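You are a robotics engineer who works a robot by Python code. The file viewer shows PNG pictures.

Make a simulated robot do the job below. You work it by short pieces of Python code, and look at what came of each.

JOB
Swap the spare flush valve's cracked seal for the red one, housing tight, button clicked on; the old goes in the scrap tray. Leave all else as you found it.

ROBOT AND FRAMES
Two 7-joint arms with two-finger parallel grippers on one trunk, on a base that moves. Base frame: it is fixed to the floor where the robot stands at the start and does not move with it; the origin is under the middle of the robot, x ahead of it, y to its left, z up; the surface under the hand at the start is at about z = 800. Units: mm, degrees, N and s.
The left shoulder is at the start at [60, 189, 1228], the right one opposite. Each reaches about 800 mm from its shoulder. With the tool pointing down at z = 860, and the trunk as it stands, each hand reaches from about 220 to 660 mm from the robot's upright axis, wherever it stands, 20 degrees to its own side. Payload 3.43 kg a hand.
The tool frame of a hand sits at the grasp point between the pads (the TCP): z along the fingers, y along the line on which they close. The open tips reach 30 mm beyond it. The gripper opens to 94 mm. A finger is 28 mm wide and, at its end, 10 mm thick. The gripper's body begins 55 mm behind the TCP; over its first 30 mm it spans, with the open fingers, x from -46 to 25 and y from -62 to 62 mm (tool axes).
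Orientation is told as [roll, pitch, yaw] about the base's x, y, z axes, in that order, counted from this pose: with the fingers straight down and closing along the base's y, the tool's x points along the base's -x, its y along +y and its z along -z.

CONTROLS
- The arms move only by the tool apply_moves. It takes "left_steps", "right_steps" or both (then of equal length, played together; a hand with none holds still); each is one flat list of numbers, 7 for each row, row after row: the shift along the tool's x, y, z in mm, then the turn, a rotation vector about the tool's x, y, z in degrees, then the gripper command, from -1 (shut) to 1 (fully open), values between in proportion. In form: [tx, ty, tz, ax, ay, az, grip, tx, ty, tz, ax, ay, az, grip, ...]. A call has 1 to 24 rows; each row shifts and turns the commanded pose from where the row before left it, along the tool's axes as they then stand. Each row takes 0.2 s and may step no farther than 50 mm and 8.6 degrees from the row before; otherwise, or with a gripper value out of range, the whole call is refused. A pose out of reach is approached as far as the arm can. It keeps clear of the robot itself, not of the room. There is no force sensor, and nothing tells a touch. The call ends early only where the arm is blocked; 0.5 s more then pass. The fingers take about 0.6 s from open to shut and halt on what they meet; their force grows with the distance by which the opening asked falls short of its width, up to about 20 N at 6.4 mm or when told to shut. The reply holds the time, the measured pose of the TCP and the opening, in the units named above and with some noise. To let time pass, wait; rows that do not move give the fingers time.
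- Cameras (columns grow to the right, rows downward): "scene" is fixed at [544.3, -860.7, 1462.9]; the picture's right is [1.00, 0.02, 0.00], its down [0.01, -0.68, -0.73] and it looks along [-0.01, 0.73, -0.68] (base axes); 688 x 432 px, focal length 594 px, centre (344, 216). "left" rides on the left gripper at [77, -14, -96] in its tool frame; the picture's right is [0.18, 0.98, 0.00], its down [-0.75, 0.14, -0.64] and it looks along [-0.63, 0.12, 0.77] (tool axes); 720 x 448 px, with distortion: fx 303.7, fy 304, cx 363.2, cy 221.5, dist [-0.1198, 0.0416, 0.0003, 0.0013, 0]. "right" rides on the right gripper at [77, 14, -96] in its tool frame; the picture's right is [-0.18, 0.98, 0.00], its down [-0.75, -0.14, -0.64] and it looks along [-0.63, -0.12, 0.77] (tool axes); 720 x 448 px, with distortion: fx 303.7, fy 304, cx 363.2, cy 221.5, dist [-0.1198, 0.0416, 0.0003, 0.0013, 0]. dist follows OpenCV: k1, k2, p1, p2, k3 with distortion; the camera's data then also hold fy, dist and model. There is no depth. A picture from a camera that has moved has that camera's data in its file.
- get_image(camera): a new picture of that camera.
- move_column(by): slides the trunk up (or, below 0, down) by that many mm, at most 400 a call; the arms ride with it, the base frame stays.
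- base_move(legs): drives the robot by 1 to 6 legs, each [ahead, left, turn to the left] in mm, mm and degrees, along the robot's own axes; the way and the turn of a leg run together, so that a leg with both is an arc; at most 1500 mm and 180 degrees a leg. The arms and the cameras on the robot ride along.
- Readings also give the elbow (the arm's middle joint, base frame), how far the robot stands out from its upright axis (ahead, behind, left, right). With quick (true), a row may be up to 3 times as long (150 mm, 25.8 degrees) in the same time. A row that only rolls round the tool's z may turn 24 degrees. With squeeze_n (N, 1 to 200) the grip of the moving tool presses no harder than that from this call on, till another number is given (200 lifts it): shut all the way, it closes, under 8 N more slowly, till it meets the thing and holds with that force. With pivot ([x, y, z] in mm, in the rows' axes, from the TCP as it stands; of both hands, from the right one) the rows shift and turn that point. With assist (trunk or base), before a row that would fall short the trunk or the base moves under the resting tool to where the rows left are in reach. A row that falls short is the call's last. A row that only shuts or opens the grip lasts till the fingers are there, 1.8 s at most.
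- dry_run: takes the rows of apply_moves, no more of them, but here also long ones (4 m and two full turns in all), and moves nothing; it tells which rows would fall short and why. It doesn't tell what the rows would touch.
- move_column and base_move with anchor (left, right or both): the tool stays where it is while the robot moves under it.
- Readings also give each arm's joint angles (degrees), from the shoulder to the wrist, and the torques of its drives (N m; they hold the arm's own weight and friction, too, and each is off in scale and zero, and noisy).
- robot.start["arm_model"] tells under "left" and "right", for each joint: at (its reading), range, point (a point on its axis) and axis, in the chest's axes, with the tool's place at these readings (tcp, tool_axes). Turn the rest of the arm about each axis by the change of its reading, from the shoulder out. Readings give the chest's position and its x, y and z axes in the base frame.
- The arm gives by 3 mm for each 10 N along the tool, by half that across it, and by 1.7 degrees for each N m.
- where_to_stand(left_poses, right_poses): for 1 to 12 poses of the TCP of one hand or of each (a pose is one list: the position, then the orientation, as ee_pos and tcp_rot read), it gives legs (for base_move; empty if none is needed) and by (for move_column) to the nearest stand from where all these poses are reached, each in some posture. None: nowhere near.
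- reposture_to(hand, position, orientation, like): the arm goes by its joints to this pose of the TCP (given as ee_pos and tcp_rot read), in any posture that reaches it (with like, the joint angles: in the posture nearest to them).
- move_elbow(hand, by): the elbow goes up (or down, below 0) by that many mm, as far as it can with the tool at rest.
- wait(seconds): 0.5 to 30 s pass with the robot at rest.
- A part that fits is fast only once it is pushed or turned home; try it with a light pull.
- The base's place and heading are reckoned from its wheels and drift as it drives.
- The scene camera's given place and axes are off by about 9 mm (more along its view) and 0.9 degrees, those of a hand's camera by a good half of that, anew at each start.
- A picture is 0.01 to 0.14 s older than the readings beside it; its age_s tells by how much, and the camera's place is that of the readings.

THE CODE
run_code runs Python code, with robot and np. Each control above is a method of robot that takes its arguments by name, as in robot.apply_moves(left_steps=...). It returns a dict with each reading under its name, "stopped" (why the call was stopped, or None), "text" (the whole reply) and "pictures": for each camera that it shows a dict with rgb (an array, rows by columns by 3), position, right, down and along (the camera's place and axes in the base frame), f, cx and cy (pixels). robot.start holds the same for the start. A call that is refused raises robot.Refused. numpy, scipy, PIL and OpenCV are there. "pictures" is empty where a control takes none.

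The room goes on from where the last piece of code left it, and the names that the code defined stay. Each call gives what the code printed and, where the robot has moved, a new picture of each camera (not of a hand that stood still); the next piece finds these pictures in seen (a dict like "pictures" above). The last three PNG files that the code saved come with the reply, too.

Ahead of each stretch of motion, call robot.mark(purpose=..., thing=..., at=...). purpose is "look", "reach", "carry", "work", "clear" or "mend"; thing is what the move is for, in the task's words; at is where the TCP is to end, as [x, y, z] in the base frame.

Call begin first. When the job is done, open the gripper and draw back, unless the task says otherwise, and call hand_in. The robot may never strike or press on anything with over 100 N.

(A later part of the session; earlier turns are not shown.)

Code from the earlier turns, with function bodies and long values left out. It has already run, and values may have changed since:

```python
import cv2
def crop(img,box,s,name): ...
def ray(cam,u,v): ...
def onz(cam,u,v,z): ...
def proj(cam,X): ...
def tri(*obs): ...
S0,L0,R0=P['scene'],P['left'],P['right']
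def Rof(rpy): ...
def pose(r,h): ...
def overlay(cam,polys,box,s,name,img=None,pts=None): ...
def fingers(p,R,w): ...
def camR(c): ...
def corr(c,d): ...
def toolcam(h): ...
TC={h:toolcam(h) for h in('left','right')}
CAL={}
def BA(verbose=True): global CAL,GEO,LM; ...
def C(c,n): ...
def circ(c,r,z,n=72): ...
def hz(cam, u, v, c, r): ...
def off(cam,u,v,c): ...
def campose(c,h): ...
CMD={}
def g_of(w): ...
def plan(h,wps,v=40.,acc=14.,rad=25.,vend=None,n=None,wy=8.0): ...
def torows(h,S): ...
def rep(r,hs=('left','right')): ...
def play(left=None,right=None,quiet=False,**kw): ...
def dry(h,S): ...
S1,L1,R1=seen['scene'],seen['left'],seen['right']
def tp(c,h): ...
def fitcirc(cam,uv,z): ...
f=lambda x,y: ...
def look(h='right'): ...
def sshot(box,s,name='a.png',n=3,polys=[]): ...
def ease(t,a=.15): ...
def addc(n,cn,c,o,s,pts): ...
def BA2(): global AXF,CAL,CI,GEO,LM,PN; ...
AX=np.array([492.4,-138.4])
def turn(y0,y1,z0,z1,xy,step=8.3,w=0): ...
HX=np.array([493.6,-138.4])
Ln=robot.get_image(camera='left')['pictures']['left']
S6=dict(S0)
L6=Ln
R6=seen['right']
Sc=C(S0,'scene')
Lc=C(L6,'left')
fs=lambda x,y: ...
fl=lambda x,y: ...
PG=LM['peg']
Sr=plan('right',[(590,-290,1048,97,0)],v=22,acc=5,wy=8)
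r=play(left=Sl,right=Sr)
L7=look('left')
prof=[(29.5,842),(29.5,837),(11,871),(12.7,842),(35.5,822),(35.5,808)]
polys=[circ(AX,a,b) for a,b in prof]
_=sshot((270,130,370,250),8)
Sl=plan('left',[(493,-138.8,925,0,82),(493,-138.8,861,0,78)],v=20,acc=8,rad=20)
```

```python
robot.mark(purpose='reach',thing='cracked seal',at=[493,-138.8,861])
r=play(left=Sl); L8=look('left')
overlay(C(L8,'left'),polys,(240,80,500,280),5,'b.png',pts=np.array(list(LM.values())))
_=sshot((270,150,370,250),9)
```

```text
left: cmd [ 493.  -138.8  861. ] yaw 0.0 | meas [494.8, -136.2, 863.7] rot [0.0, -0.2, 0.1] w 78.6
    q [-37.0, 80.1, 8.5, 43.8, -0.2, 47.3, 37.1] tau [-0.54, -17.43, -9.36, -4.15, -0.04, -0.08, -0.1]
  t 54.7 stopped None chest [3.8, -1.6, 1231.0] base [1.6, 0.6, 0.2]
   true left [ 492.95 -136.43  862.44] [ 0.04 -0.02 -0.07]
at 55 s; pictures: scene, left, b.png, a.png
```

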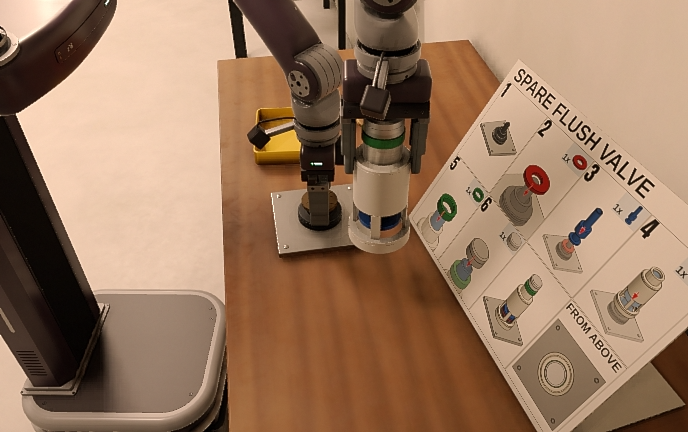

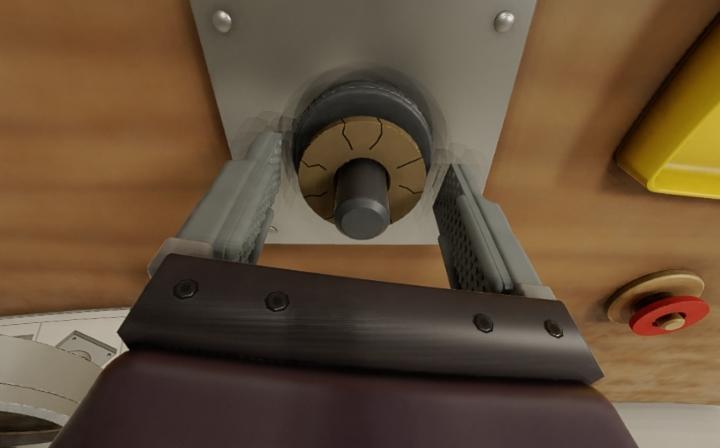

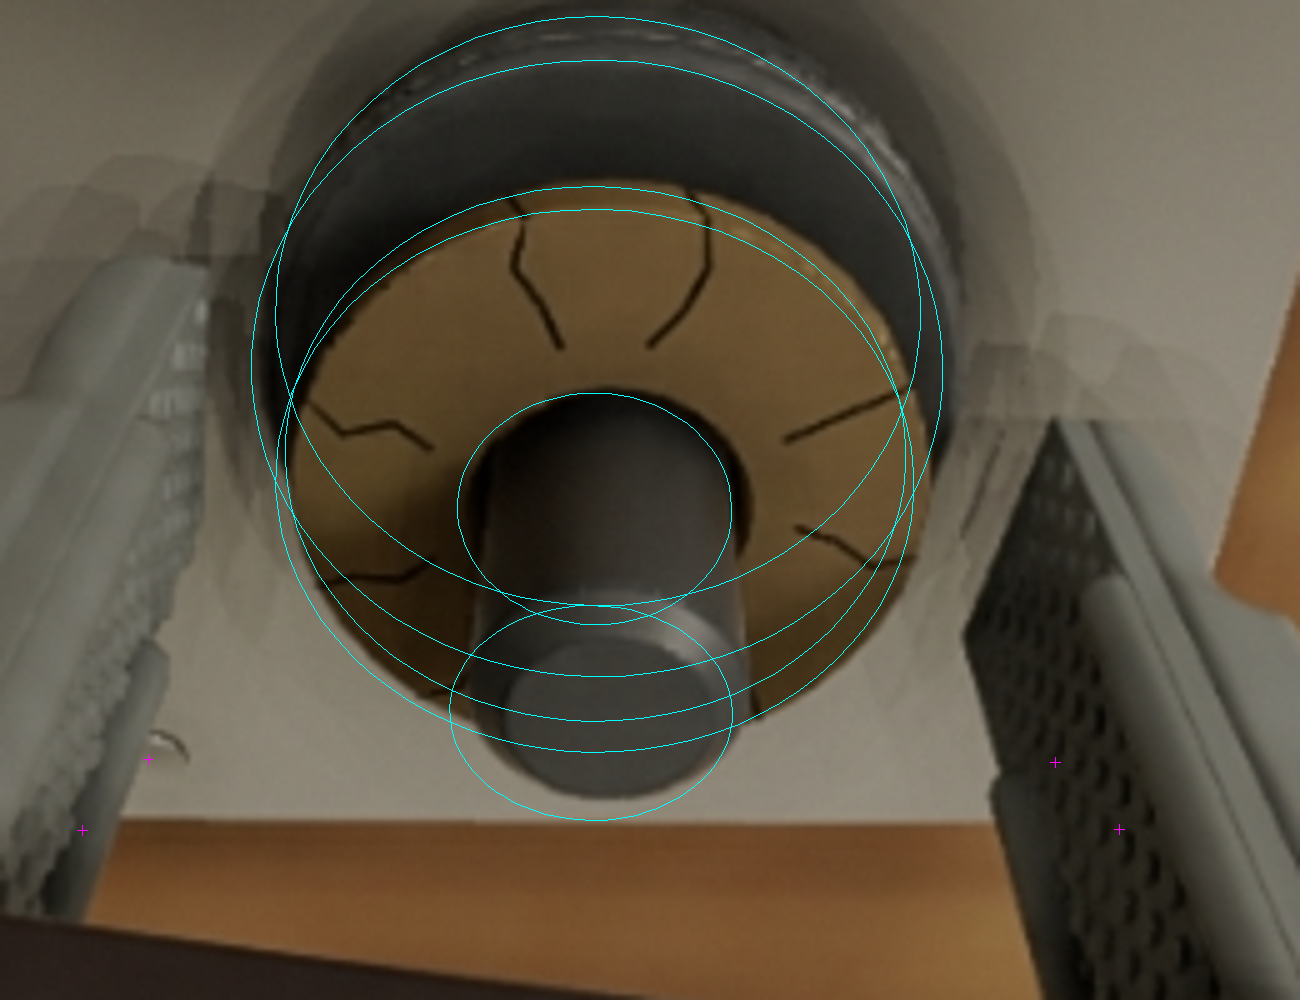

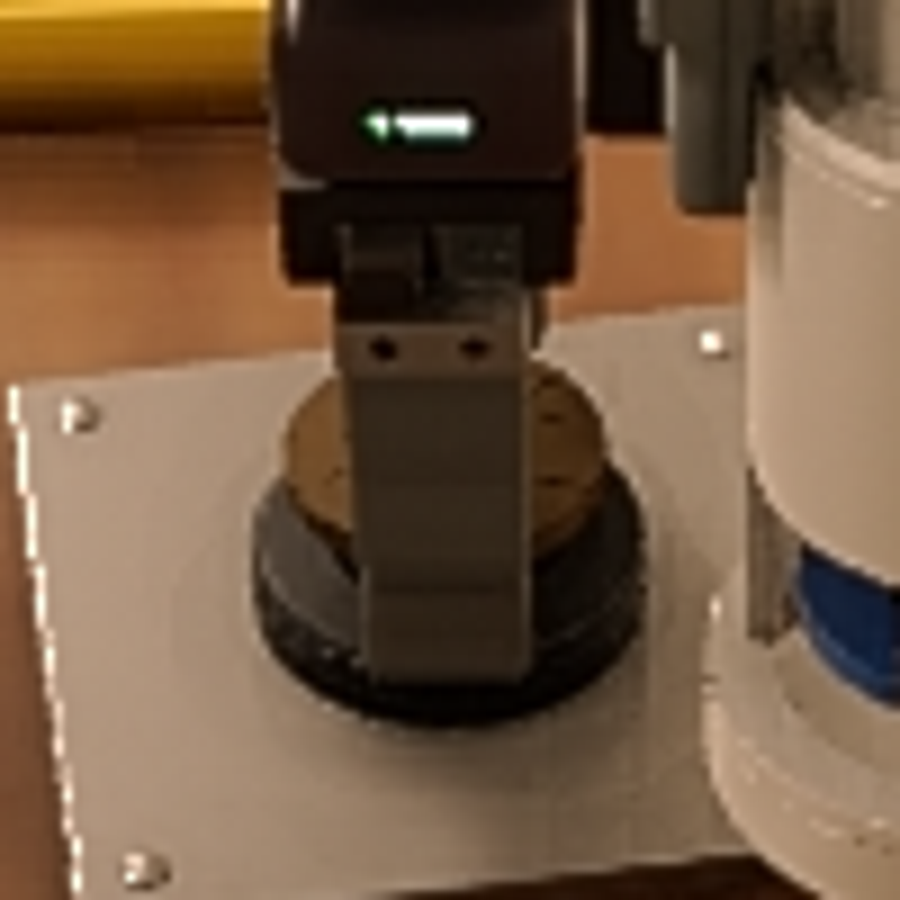

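```python
def tcam(h): return corr(TC[h],CAL[h])
def tfit(h,uv,r_=None,z=None):
    k=tcam(h)
    if z is None:
        zs=np.linspace(0,150,301); rr=[fitcirc(k,uv,q)[1] for q in zs]; z=float(np.interp(r_,rr,zs))
    c,rr,e=fitcirc(k,uv,z); return c,round(rr,2),round(z,2),round(e,2)
f=lambda x,y:(240+x/5,80+y/5)
so=[f(292,480),f(930,490),f(330,600),f(420,692),f(760,717),f(880,625),f(600,203)]
print(tfit('left',so,r_=29.5),tfit('left',so,z=20.4))
print(tfit('left',[f(470,500),f(752,500),f(605,387),f(510,425),f(710,425)],z=20.4))
for z in(-9,-7,-5): print(fitcirc(tcam('left'),[f(505,715),f(715,725),f(610,640),f(605,798)],z))
for z in (40,): print(fitcirc(tcam('left'),[f(600,58),f(955,370),f(880,180),f(400,120),f(268,370)],z))
p,R=campose(L8,'left')
for k,uv in dict(C=(221.5,20.5),A=(504,21)).items(): print(k,onz(C(L8,'left'),*uv,808.6),LM[k])
```

```text
(array([ 1.23, -0.47]), np.float64(29.5), 20.83, np.float64(0.08)) (array([ 1.5 , -0.52]), np.float64(29.39), 20.4, np.float64(0.08))
(array([ 0.97, -0.56]), np.float64(13.04), 20.4, np.float64(0.1))
(array([ 0.87, -0.52]), np.float64(8.127948786426819), np.float64(0.0407641710011746))
(array([-0.82, -0.2 ]), np.float64(8.309922253330189), np.float64(0.04167682408468465))
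(array([-2.52,  0.11]), np.float64(8.49189572023356), np.float64(0.04258947716819282))
(array([ 1.52, -0.8 ]), np.float64(35.07615423152031), np.float64(0.1636440737123376))
C [ 440.62 -209.8   808.6 ] [ 442.19 -210.4   808.65]
A [417.84 -87.66 808.6 ] [419.5  -88.43 808.59]
at 55 s; pictures: none, as the robot has not moved
```

```python
t3=onz(C(L1,'left'),1245/3,285/3,831); t4=onz(C(S0,'scene'),230+175/6,653/6,831); print(t3,t4)
TR=(LM['tr1']+LM['tr2']+t3+t4)[:2]/4; print(TR)
LX=np.array([491.8,-139.3])
S1_=[[*LX,860.5,0,68],[*LX,860.5,0,0]]
r=play(left=S1_); L9=look('left')
crop(L9['rgb'],(240,80,500,280),4,'b.png')
if 54<r['left_grip_width']<62:
    robot.mark(purpose='carry',thing='cracked seal',at=[TR[0],TR[1],834])
    S=plan('left',[(*LX,895,0,0,12),(*LX,930,0,0,25),(*TR,890,0,0,36),(*TR,834,0,0,18)],acc=8,rad=28)
    print(S[:,:3]); 
    d=robot.dry_run(left_steps=torows('left',S[:24]))['text']; print(d,len(S))
    if 'every row' in d:
        r=play(left=S); L10=look('left')
```

```text
[461.   161.78 831.  ] [359.92 153.04 831.  ]
[415.46  85.7 ]
left: cmd [ 491.8 -139.3  860.5] yaw 0.0 | meas [491.4, -138.1, 862.9] rot [0.1, -0.1, 0.1] w 56.0
    q [-37.2, 80.1, 8.6, 43.9, -0.2, 47.2, 37.4] tau [-0.88, -16.31, -9.21, -3.92, 0.1, 0.19, -0.1]
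  t 55.7 stopped None chest [3.9, -1.6, 1231.0] base [1.6, 0.6, 0.2]
   true left [ 492.25 -137.54  862.28] [ 0.17 -0.03 -0.02]
[[ 491.8  -139.3   867.61]
 [ 491.8  -139.3   879.47]
 [ 491.8  -139.3   891.37]
 [ 491.8  -139.3   905.31]
 [ 490.22 -134.65  925.36]
 [ 481.11 -107.8   924.4 ]
 [ 469.95  -74.9   918.55]
 [ 458.63  -41.55  912.62]
 [ 447.32   -8.2   906.69]
 [ 436.     25.15  900.77]
 [ 425.92   54.86  895.48]
 [ 418.77   75.92  887.51]
 [ 415.81   84.66  872.28]
 [ 415.46   85.7   854.5 ]
 [ 415.46   85.7   840.32]
 [ 415.46   85.7   834.  ]]
every row is in reach 16
left: cmd [415.46  85.7  834.  ] yaw 0.0 | meas [414.8, 87.2, 836.1] rot [0.2, 0.0, 0.0] w 56.0
    q [-16.0, 51.9, 35.3, 82.9, -0.6, 9.9, 16.6] tau [-0.5, -13.43, -6.85, -1.38, -0.11, -0.02, -0.11]
  t 59.2 stopped None chest [3.2, -0.4, 1230.1] base [1.6, 0.6, 0.2]
   true left [415.47  87.01 835.32] [-0.02  0.13  0.03]
at 59 s; pictures: scene, left, b.png
```

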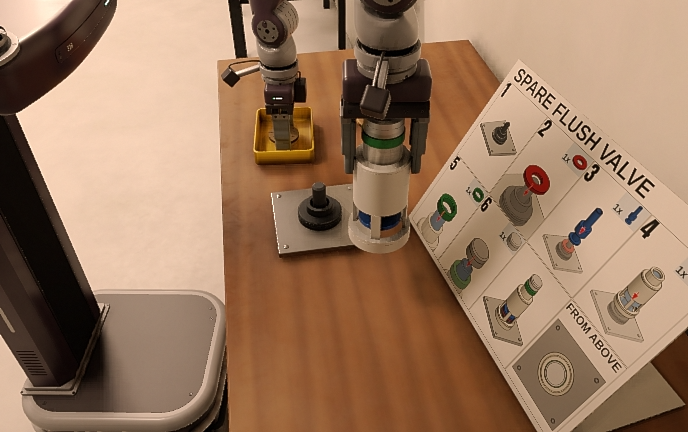

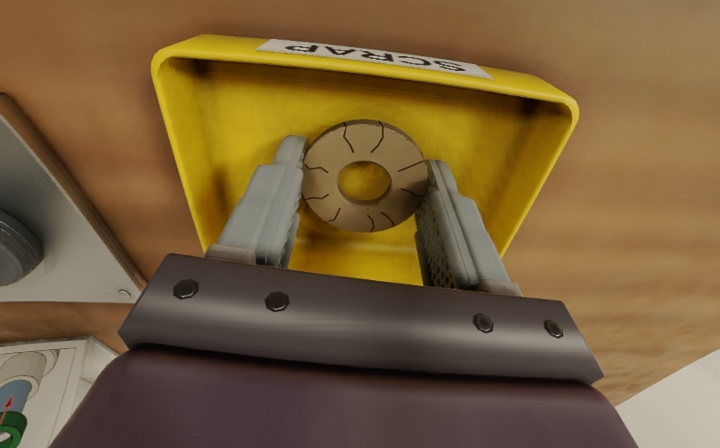

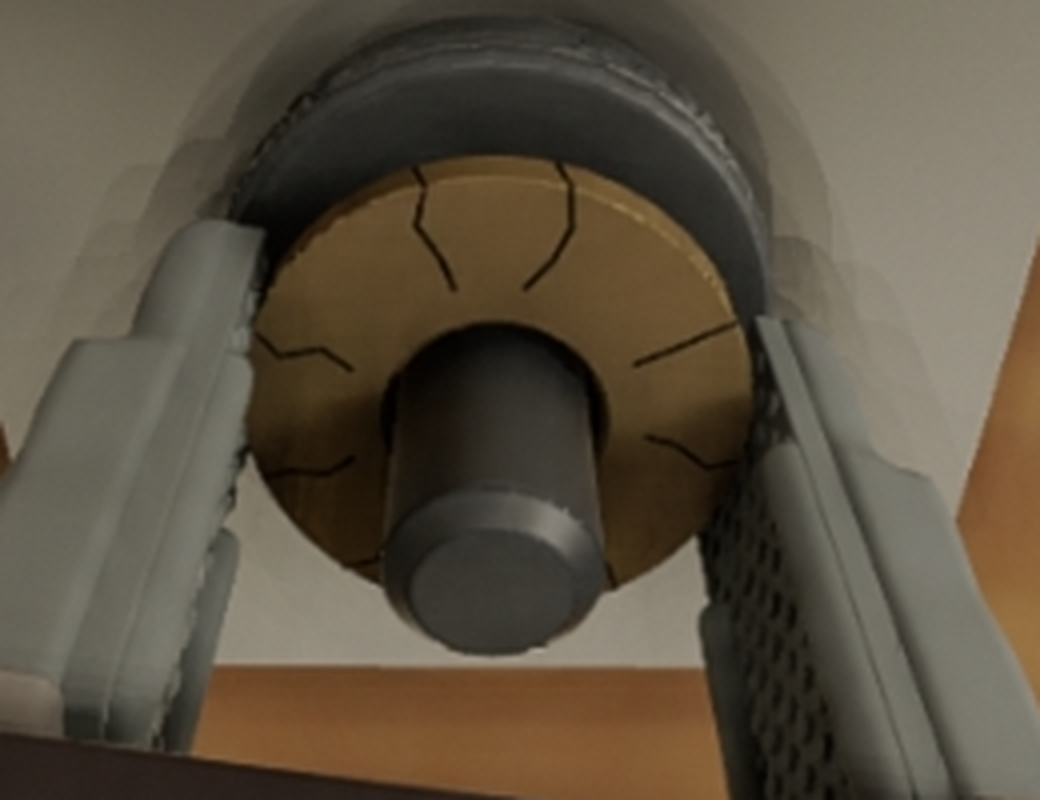

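```python
def redfit(cam,cn,z,box):
    im=cam['rgb'].astype(float); m=(im[...,0]>1.9*im[...,1])&(im[...,0]>1.9*im[...,2])&(im[...,0]>110)
    mm=np.zeros_like(m); mm[box[1]:box[3],box[0]:box[2]]=m[box[1]:box[3],box[0]:box[2]]
    v,u=np.nonzero(mm); k=C(cam,cn); X=np.array([onz(k,a+.5,b+.5,z)[:2] for a,b in zip(u,v)])
    h=cv2.convexHull(X.astype(np.float32))[:,0]; (cx,cy),(a,b),ang=cv2.fitEllipse(h)
    return np.array([cx,cy,a,b])
for z in (820,822,824):
    print(z,redfit(L1,'left',z,(340,170,420,240)),redfit(L7,'left',z,(550,220,630,290)),redfit(R1,'right',z,(590,70,680,150)),redfit(R6,'right',z,(540,160,610,220)),redfit(S0,'scene',z,(355,95,400,130)))
RS=np.array([594.,162.5])
S=np.vstack([[*TR,834,0,76],plan('left',[(*TR,895,0,76),(*RS,895,0,82),(*RS,868,0,82)],v=36,acc=10,rad=30)]); S[1:,4]=np.maximum(S[1:,4],76)
print(S); dry('left',S)
```

```text
820 [596.7  163.97  60.08  64.65] [596.24 169.08  58.28  66.32] [595.86 166.6   57.25  63.98] [596.55 168.15  57.97  63.67] [593.22 169.2   59.44  64.22]
822 [595.22 163.53  59.65  64.2 ] [594.56 166.39  57.75  65.72] [594.82 164.9   56.91  63.6 ] [595.42 166.23  57.67  63.42] [593.2  165.82  59.06  64.01]
824 [593.74 163.08  59.23  63.74] [592.87 163.7   57.22  65.11] [593.78 163.19  56.57  63.22] [594.32 164.27  57.32  63.01] [592.89 162.93  59.06  63.56]
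[[415.46  85.7  834.     0.    76.  ]
 [415.46  85.7  842.16   0.    76.  ]
 [415.46  85.7  859.12   0.    76.  ]
 [419.77  87.56 884.04   0.    76.  ]
 [446.91  99.23 895.     0.    77.06]
 [477.94 112.58 895.     0.    78.1 ]
 [508.98 125.93 895.     0.    79.14]
 [540.01 139.28 895.     0.    80.19]
 [569.97 152.16 895.     0.    81.19]
 [591.63 161.48 890.72   0.    81.92]
 [594.   162.5  875.22   0.    82.  ]
 [594.   162.5  868.     0.    82.  ]]
every row is in reach
at 59 s; pictures: scene
```

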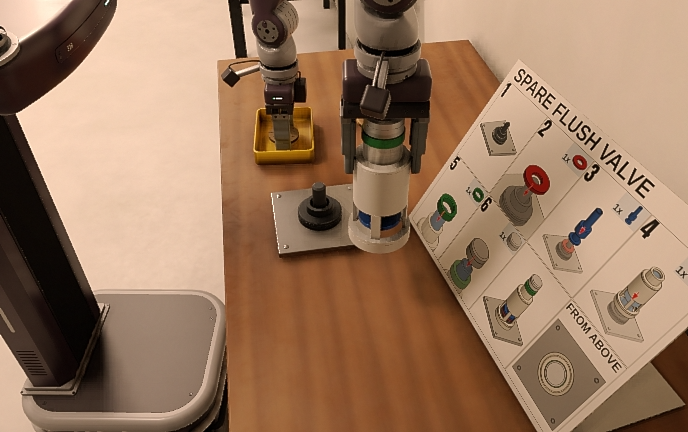

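```python
RS=np.array([593.5,162.])
robot.mark(purpose='clear',thing='cracked seal',at=[TR[0],TR[1],895])
r=play(left=[[*TR,834,0,76]],quiet=True)
S=plan('left',[(*TR,895,0,76),(*RS,895,0,82),(*RS,846,0,80,16)],v=36,acc=10,rad=30)
d=robot.dry_run(left_steps=torows('left',S))['text']; print(d,len(S))
if 'every row' in d:
    robot.mark(purpose='reach',thing='red seal',at=[RS[0],RS[1],846])
    r=play(left=S); L11=look('left')
    crop(L11['rgb'],(240,80,500,280),5,'b.png')
    _=sshot((240,70,420,180),6)
```

```text
every row is in reach 12
left: cmd [593.5 162.  846. ] yaw 0.0 | meas [591.9, 163.7, 847.7] rot [-0.1, -0.1, 0.4] w 81.1
    q [-2.6, 79.5, 11.0, 44.7, 0.2, 44.4, 2.9] tau [-0.17, -17.28, -9.35, -3.97, -0.02, -0.08, -0.09]
  t 62.8 stopped None chest [3.5, -0.1, 1230.1] base [1.6, 0.6, 0.2]
   true left [592.52 163.51 848.36] [-0.08 -0.06  0.33]
at 63 s; pictures: scene, left, b.png, a.png
```

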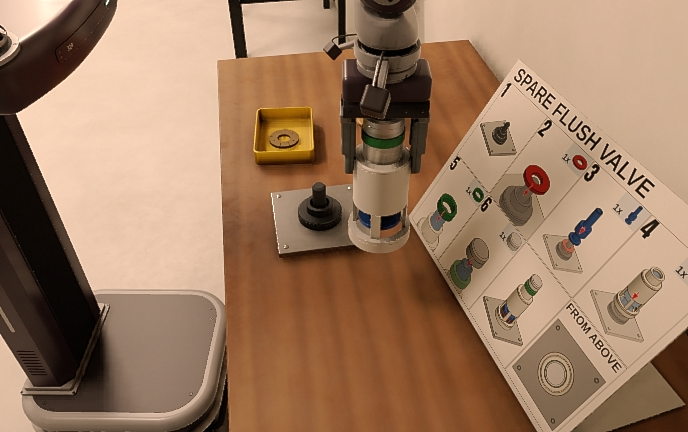

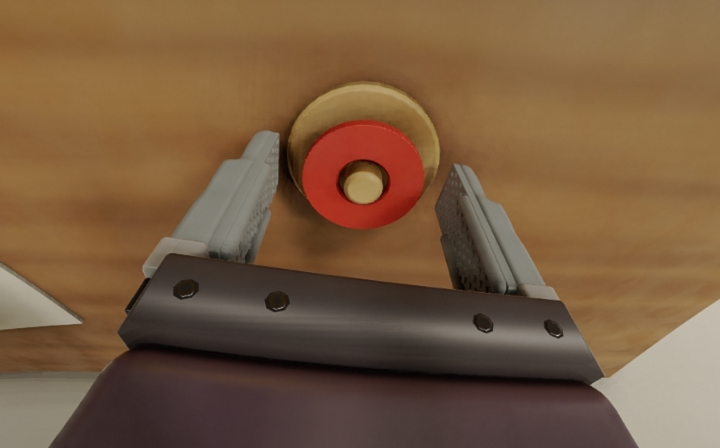

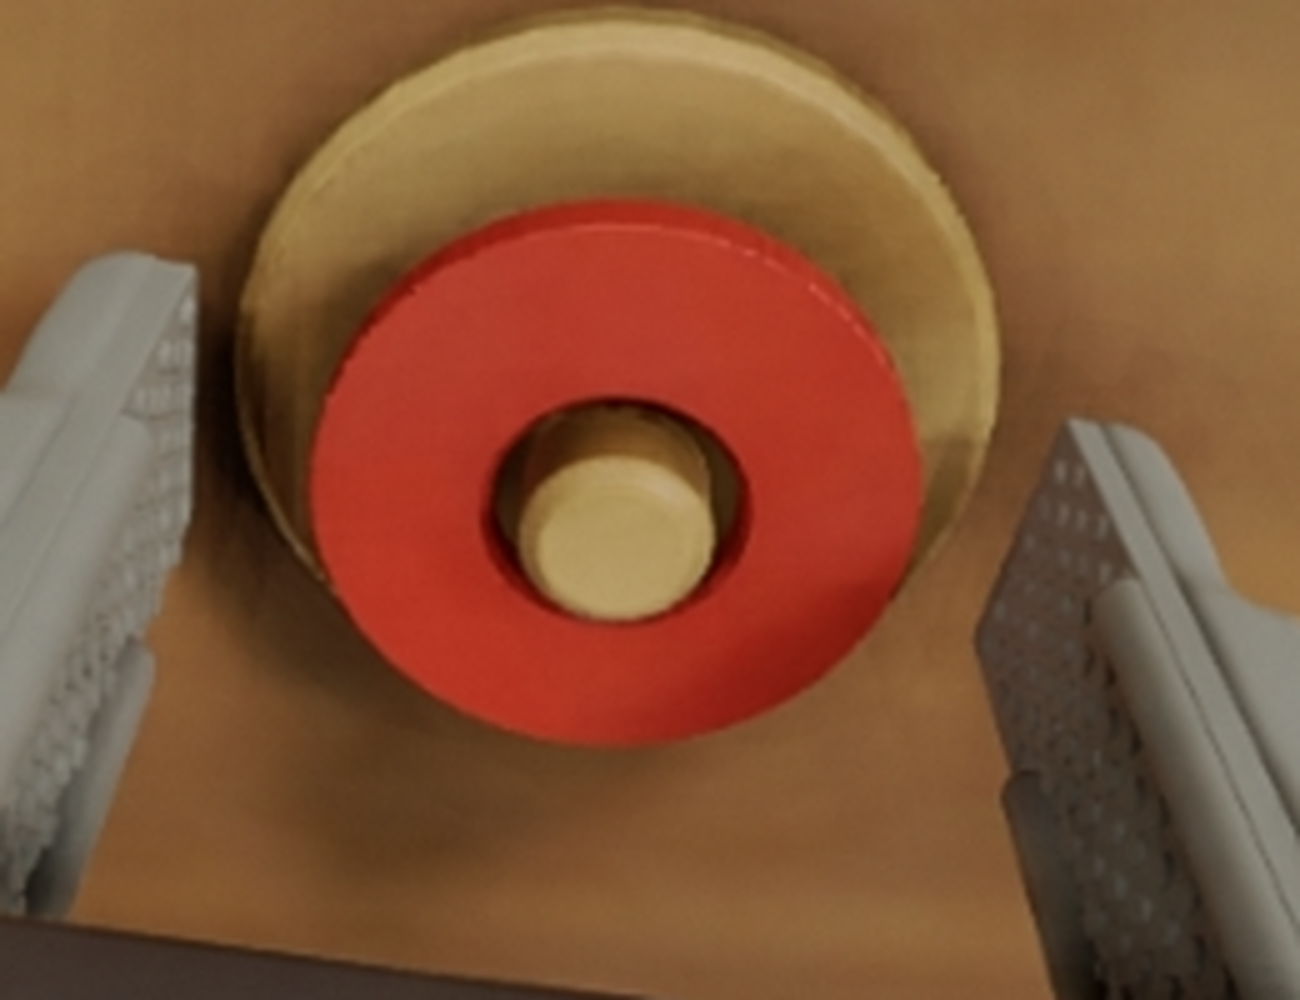

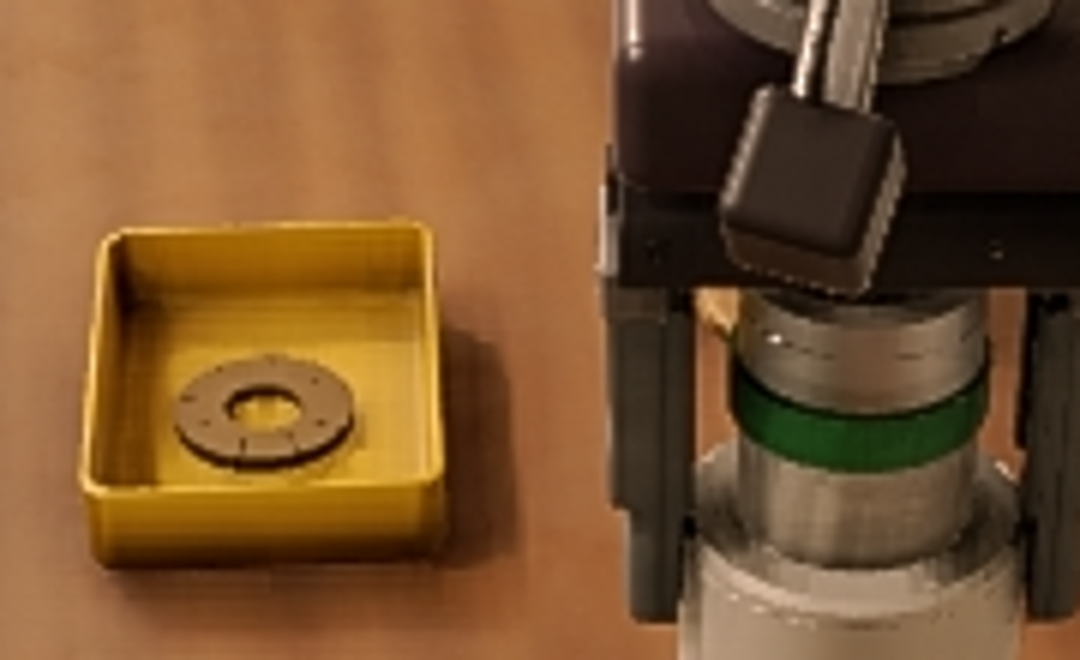

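```python
f=lambda x,y:(240+x/5,80+y/5)
so=[f(310,480),f(923,490),f(615,747),f(400,670),f(830,670),f(610,222),f(810,282),f(412,292)]
print(tfit('left',so,r_=29.5),tfit('left',so,r_=29.3))
print(tfit('left',[f(479,505),f(753,510),f(615,394),f(615,628)],r_=13.0))
```

```text
(array([-2.19,  0.55]), np.float64(29.5), 25.11, np.float64(0.12)) (array([-1.66,  0.45]), np.float64(29.3), 24.27, np.float64(0.12))
(array([-0.59,  0.23]), np.float64(13.0), 22.41, np.float64(0.07))
at 63 s; pictures: none, as the robot has not moved
```

```python
RS=np.array([595.2,162.4])
r=play(left=[[*RS,843,0,72],[*RS,842.2,0,68],[*RS,842.2,0,0]]); L12=look('left')
crop(L12['rgb'],(240,80,500,280),4,'c.png')
if 54<r['left_grip_width']<62:
    robot.mark(purpose='carry',thing='red seal',at=[LX[0],LX[1],861])
    S=plan('left',[(*RS,858,0,0,12),(*RS,900,0,0,30),(*LX,935,0,0,38),(*LX,903,0,0,14)],acc=8,rad=25)
    print(S[:,:3]); 
    d=robot.dry_run(left_steps=torows('left',S[:24]))['text']; print(d,len(S))
    if 'every row' in d:
        r=play(left=S); L13=look('left')
        crop(L13['rgb'],(280,70,450,250),6,'b.png')
        _=sshot((270,130,370,250),8)
```

```text
left: cmd [595.2 162.4 842.2] yaw 0.0 | meas [594.5, 164.5, 842.7] rot [0.0, 0.2, 0.4] w 57.0
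    q [-2.6, 81.6, 10.0, 42.8, 0.1, 45.6, 3.0] tau [-0.56, -16.79, -9.2, -3.98, 0.02, 0.14, -0.06]
  t 64.9 stopped None chest [3.7, -0.1, 1230.1] base [1.6, 0.6, 0.2]
   true left [594.6  163.22 843.68] [-0.07  0.3   0.4 ]
[[ 595.2   162.4   849.18]
 [ 595.2   162.4   861.14]
 [ 595.2   162.4   878.72]
 [ 591.58  151.83  899.71]
 [ 581.06  121.15  904.79]
 [ 569.06   86.14  908.85]
 [ 557.06   51.11  912.91]
 [ 545.05   16.08  916.97]
 [ 533.05  -18.94  921.04]
 [ 521.05  -53.97  925.1 ]
 [ 509.73  -86.99  928.93]
 [ 500.81 -113.02  931.95]
 [ 494.37 -131.8   932.74]
 [ 491.85 -139.15  922.03]
 [ 491.8  -139.3   909.2 ]
 [ 491.8  -139.3   903.  ]]
every row is in reach 16
left: cmd [ 491.8 -139.3  903. ] yaw 0.0 | meas [492.0, -137.2, 904.8] rot [0.0, 0.3, 0.4] w 57.0
    q [-37.1, 72.1, 11.2, 48.0, 0.1, 48.7, 37.5] tau [-0.29, -16.81, -10.01, -4.67, -0.03, -0.05, -0.07]
  t 69.2 stopped None chest [2.9, -0.4, 1230.1] base [1.6, 0.6, 0.2]
   true left [ 491.95 -137.48  903.14] [0.01 0.27 0.37]
at 69 s; pictures: scene, left, c.png, b.png, a.png
```

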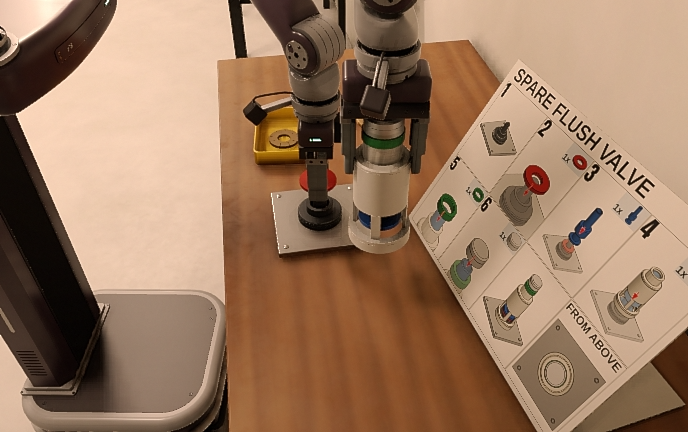

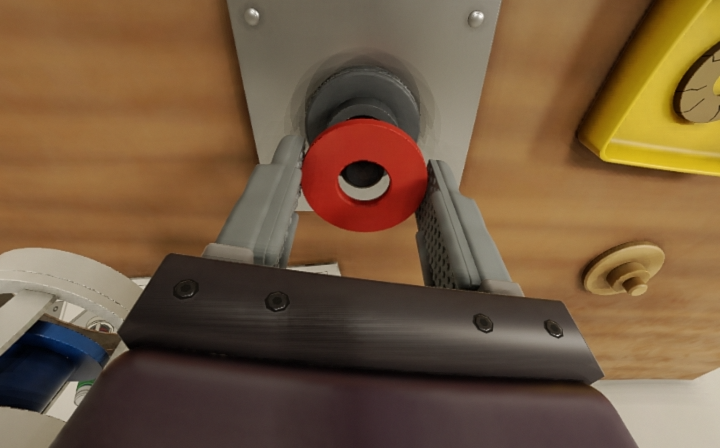

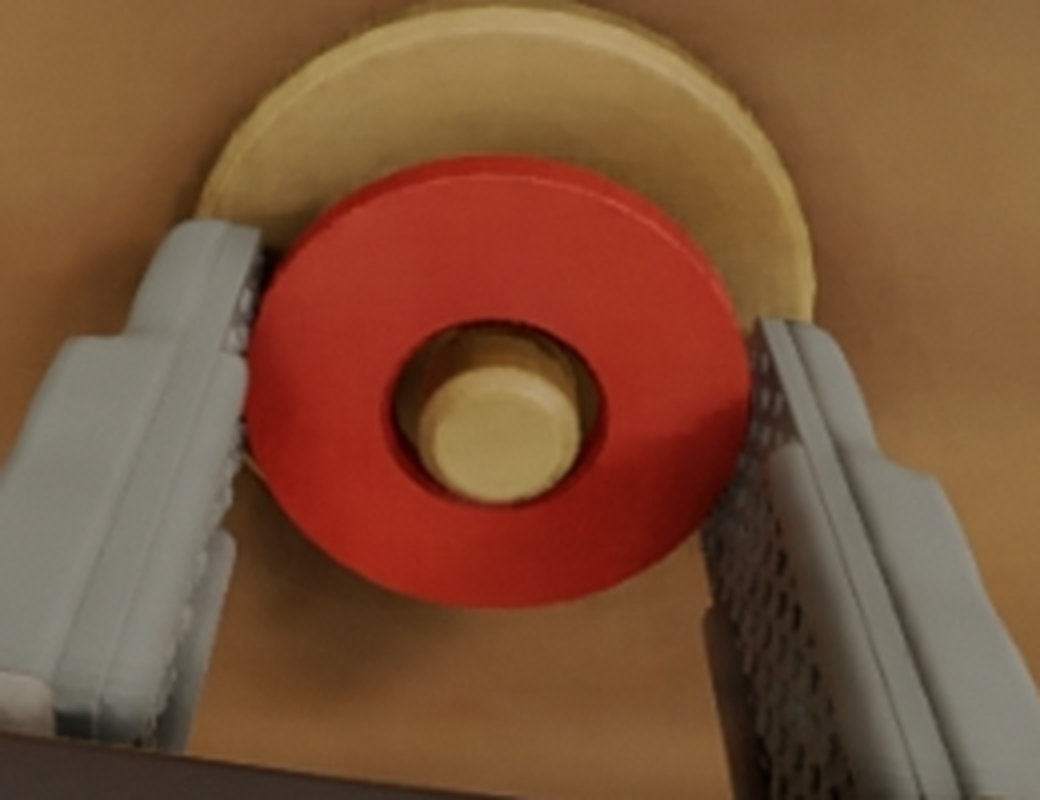

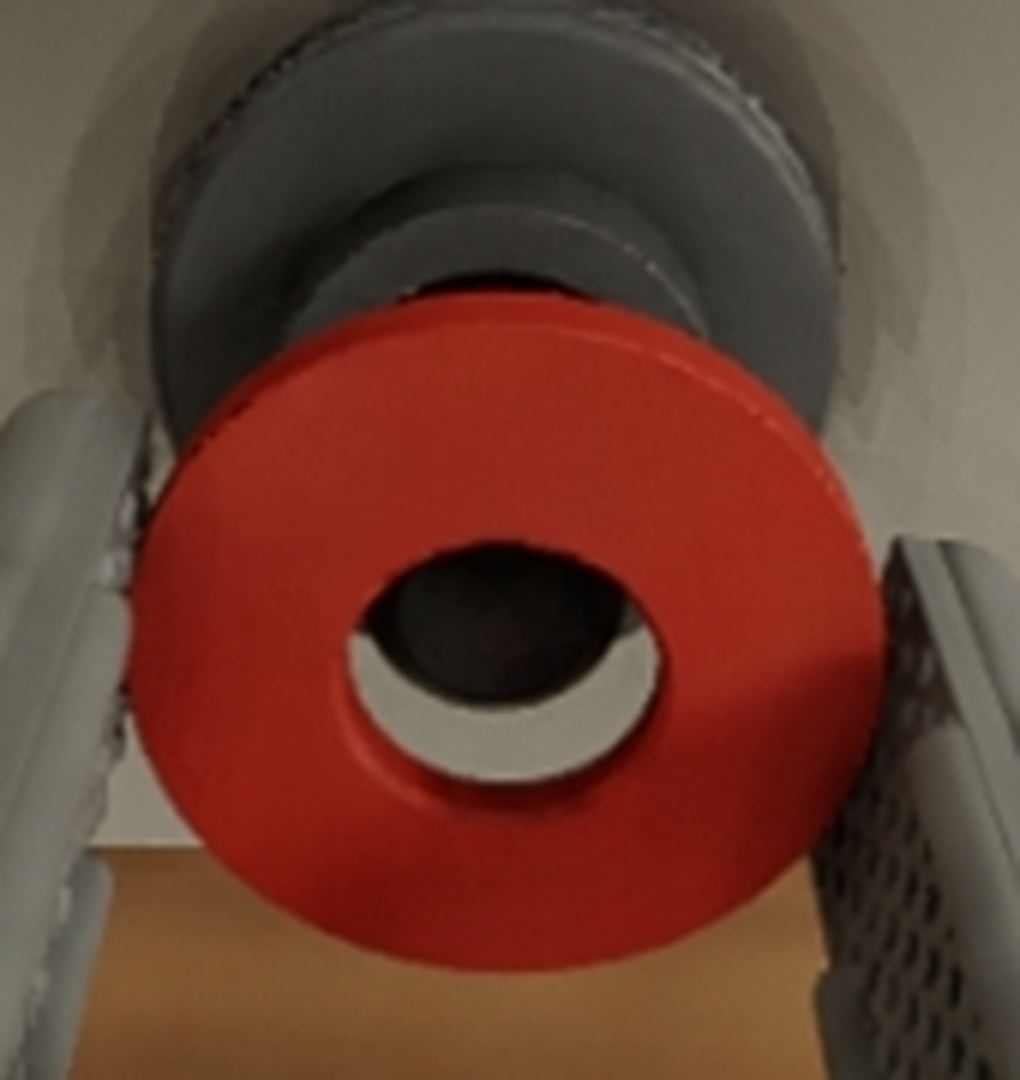

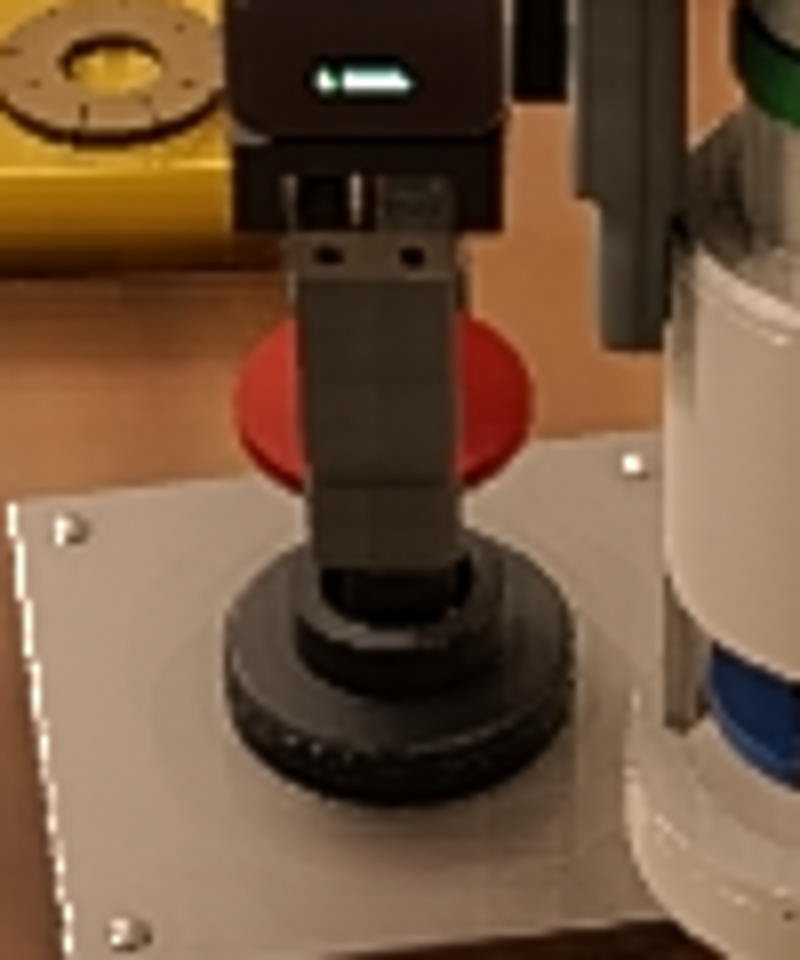

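```python
LX=np.array([492.0,-139.3])
S=plan('left',[(*LX,860.8,0,0)],v=8,acc=4)
r=play(left=S); L14=look('left')
crop(L14['rgb'],(240,80,500,280),4,'b.png')
```

```text
left: cmd [ 492.  -139.3  860.8] yaw 0.0 | meas [492.9, -138.7, 864.7] rot [-0.1, 0.3, 0.4] w 57.0
    q [-37.1, 79.9, 9.7, 42.3, 0.2, 48.1, 37.3] tau [-0.29, -15.32, -8.77, -4.14, -0.12, -0.16, -0.07]
  t 70.9 stopped None chest [2.4, -0.0, 1230.2] base [1.6, 0.6, 0.2]
   true left [ 491.77 -137.4   862.96] [-0.06  0.32  0.38]
at 71 s; pictures: scene, left, b.png
```

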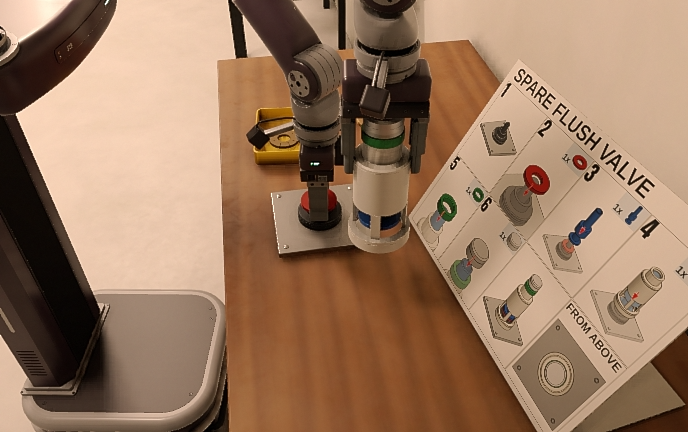

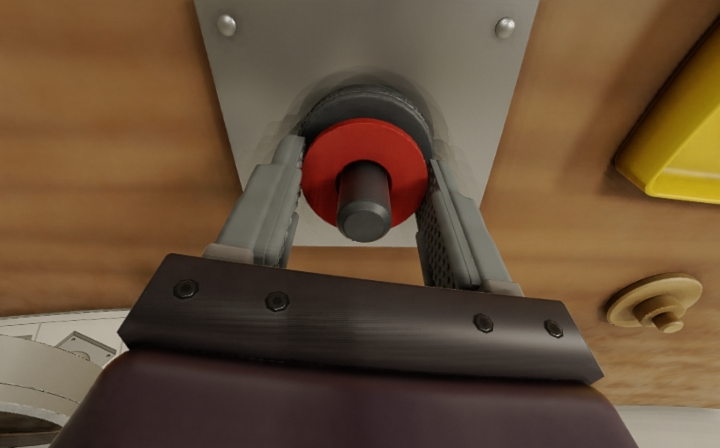

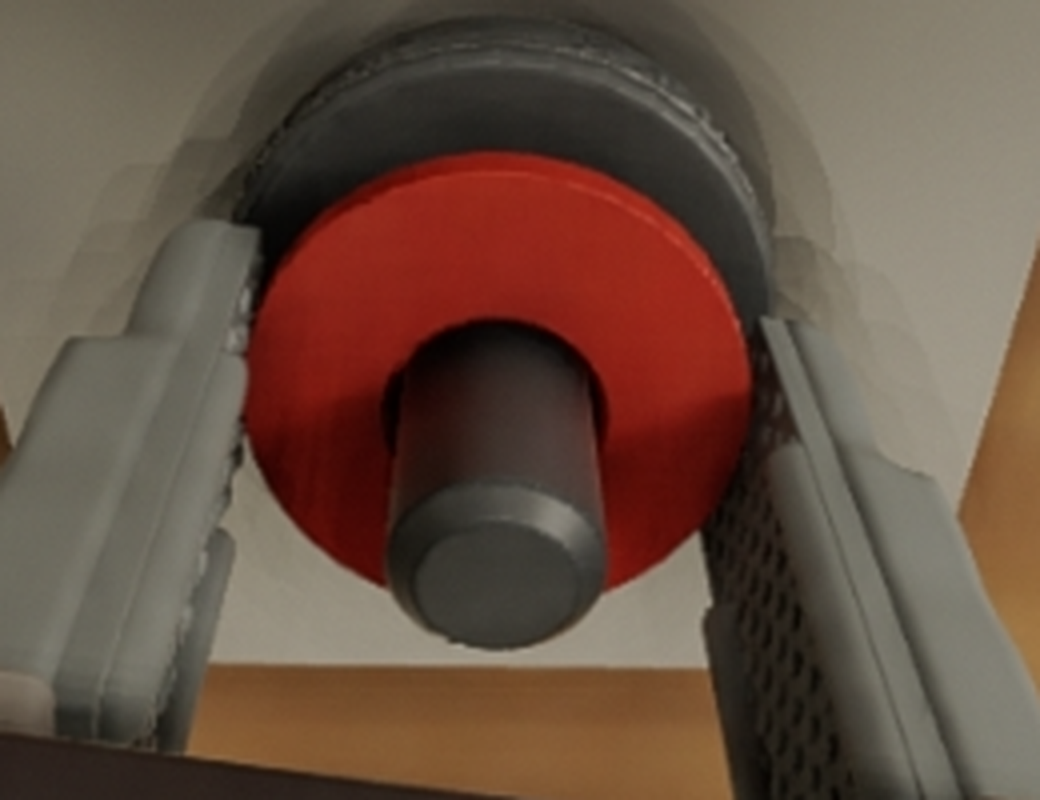

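```python
robot.mark(purpose='clear',thing='red seal',at=[464.6,114.4,1002.2])
r=play(left=[[*LX,860.8,0,78]],quiet=True)
Sl=plan('left',[(*LX,900,0,80,20),(*LX,945,0,82),(464.6,114.4,1002.2,0,94)],v=38,acc=10,rad=25)
d=robot.dry_run(left_steps=torows('left',Sl))['text']; print(d,len(Sl))
if 'every row' in d:
    r=play(left=Sl); L15=look('left')
    crop(L15['rgb'],(0,0,200,180),5,'b.png')
    Sr=plan('right',[(HX[0],HX[1],1040,170,0)],v=22,acc=5,wy=8)
    d=robot.dry_run(right_steps=torows('right',Sr))['text']; print(d,len(Sr))
    if 'every row' in d:
        robot.mark(purpose='carry',thing='housing with plunger, ring and button',at=[HX[0],HX[1],955])
        r=play(right=Sr); R7=look()
        _=sshot((260,60,380,250),6)
        Ln=robot.get_image(camera='left')['pictures']['left']; crop(Ln['rgb'],(0,0,200,180),5,'c.png')
```

```text
every row is in reach 13
left: cmd [ 464.6  114.4 1002.2] yaw 0.0 | meas [463.6, 113.6, 1002.4] rot [-0.2, -0.1, 0.2] w 92.0
    q [-10.3, 30.4, 28.2, 89.5, 0.3, 31.6, 10.4] tau [-0.06, -12.53, -8.61, -3.08, -0.04, 0.07, -0.12]
  t 75.4 stopped None chest [3.4, -0.6, 1230.2] base [1.6, 0.6, 0.2]
   true left [ 462.48  114.03 1001.52] [-0.22  0.02  0.37]
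every row is in reach 14
right: cmd [ 493.6 -138.4 1040. ] yaw 170.0 | meas [492.2, -137.3, 1042.0] rot [0.0, 0.2, 169.8] w 69.0
    q [-6.9, 33.4, 18.1, 89.0, -0.1, 39.4, -163.0] tau [0.21, -13.86, -9.52, -4.72, 0.12, -0.01, -0.02]
  t 79.2 stopped None chest [1.9, -0.2, 1229.8] base [1.6, 0.6, 0.2]
   true right [ 491.73 -138.62 1041.83] [  0.08   0.18 169.97]
at 79 s; pictures: scene, right, left, b.png, a.png, c.png
```

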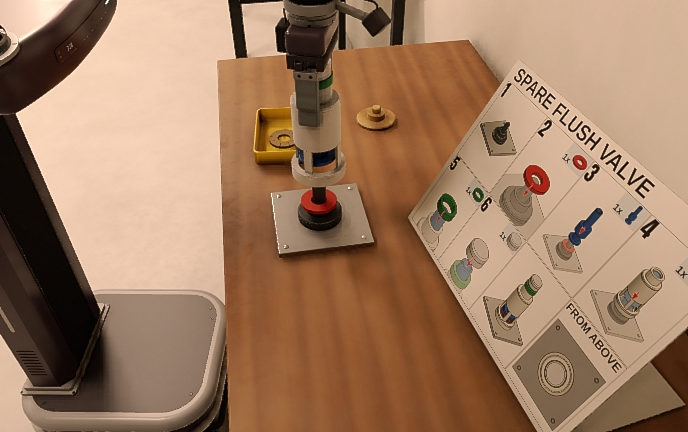

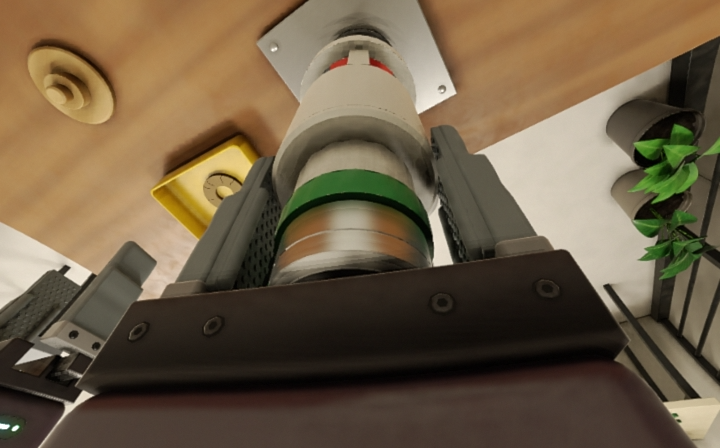

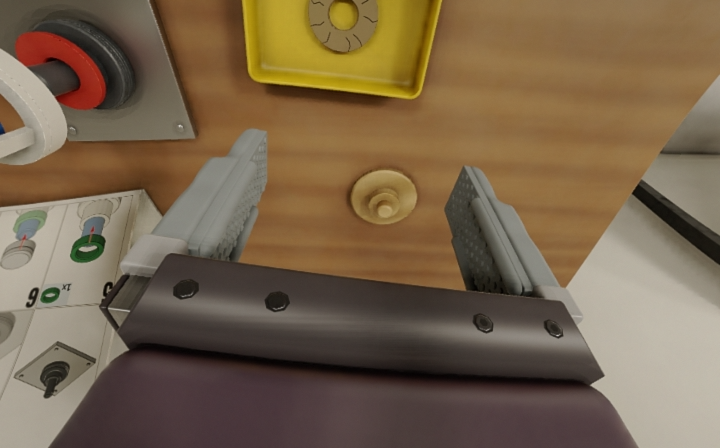

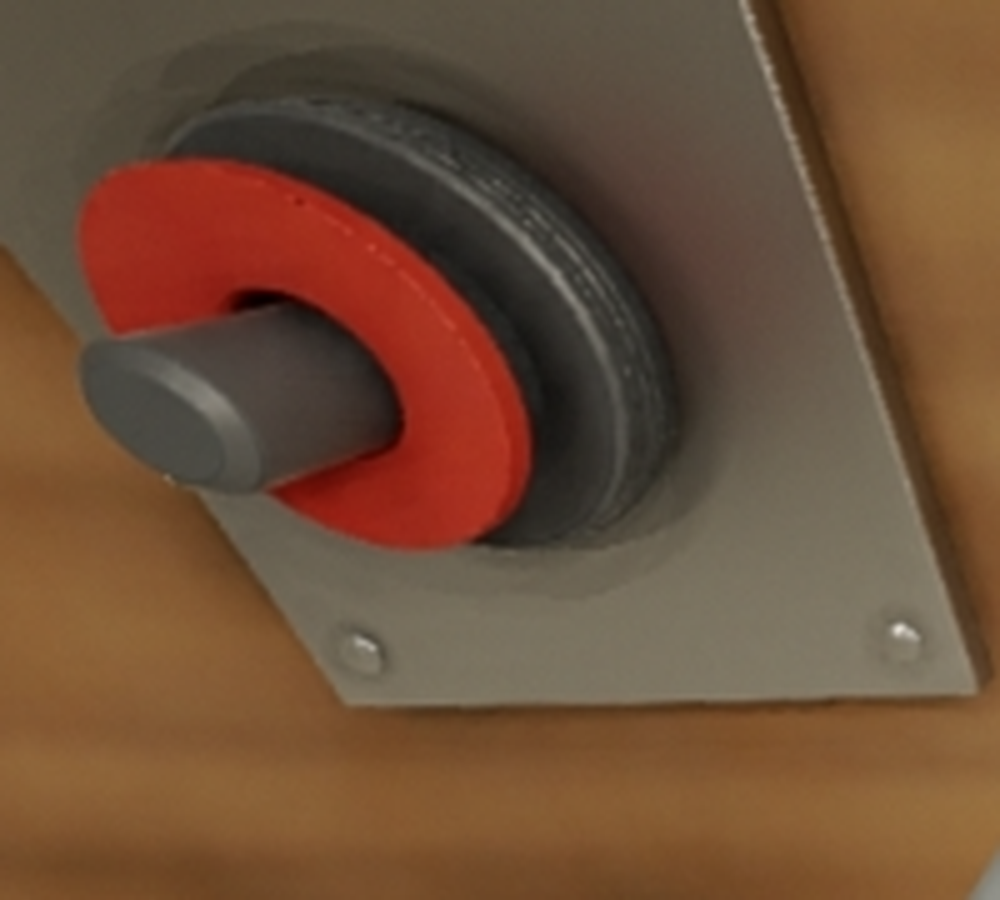

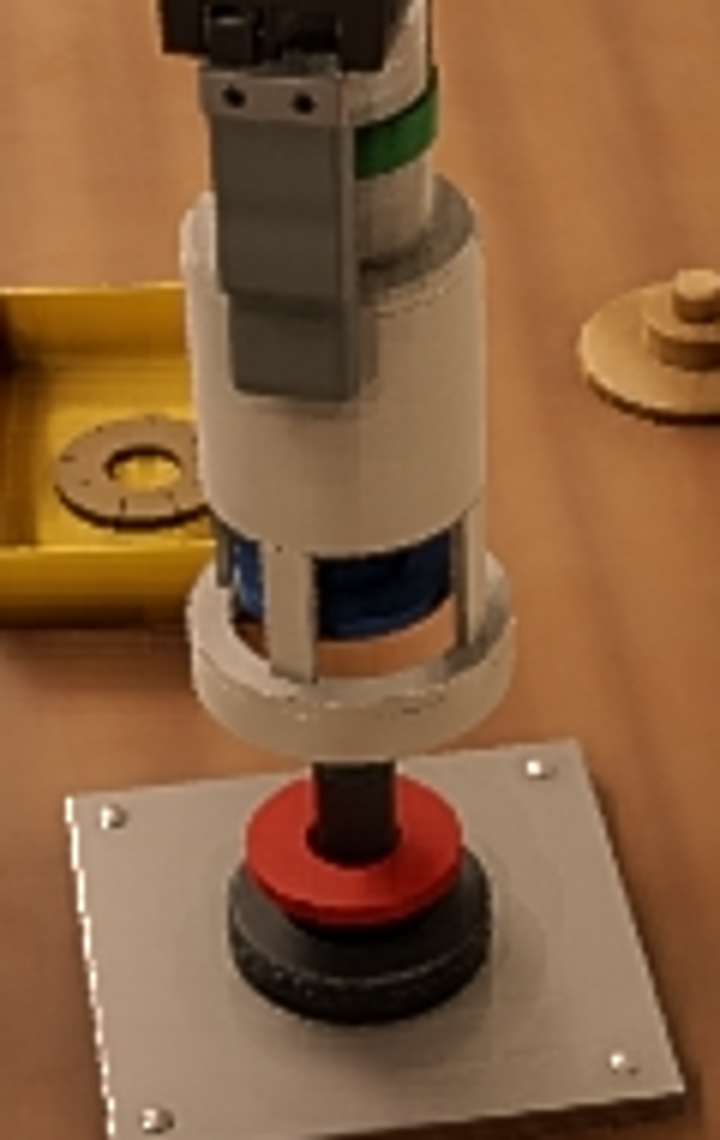

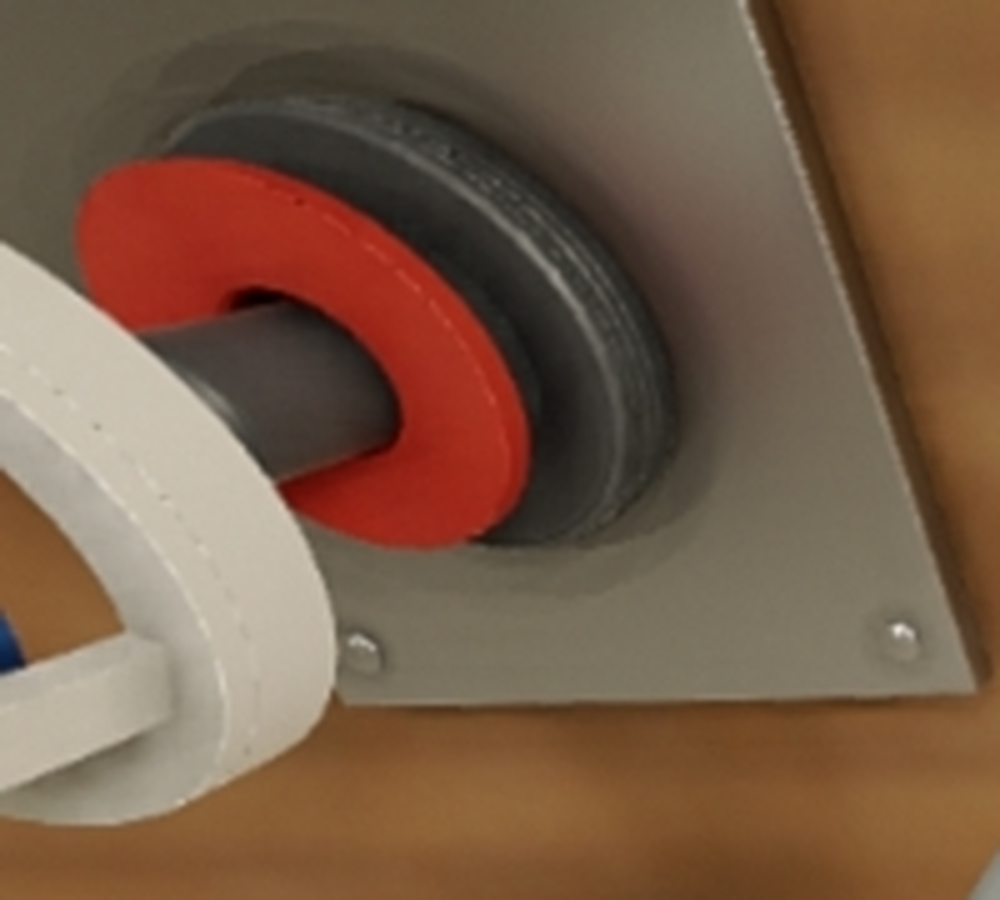

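```python
S7img=_; L16=Ln
zb=818+(1041.83-960.03)
polys=[circ(AX,41.2,zb),circ(AX,41.2,zb+17),circ(AX,35.3,822),circ(AX,29.4,842),circ(AX,27,zb+28)]
overlay(C(S0,'scene'),polys,(280,135,360,235),11,'a.png',img=S7img)
overlay(C(L16,'left'),polys,(0,10,150,180),6,'b.png',pts=np.array(list(LM.values())))
zb=818+(1045.95-960.03)
polys=[circ(AX,41.2,zb),circ(AX,41.2,zb+17),circ(AX,35.3,822),circ(AX,29.4,842),circ(AX,27,zb+28)]
overlay(C(L6,'left'),polys,(0,10,150,180),6,'c.png',pts=np.array(list(LM.values())))
```

```text
at 79 s; pictures: a.png, b.png, c.png
```

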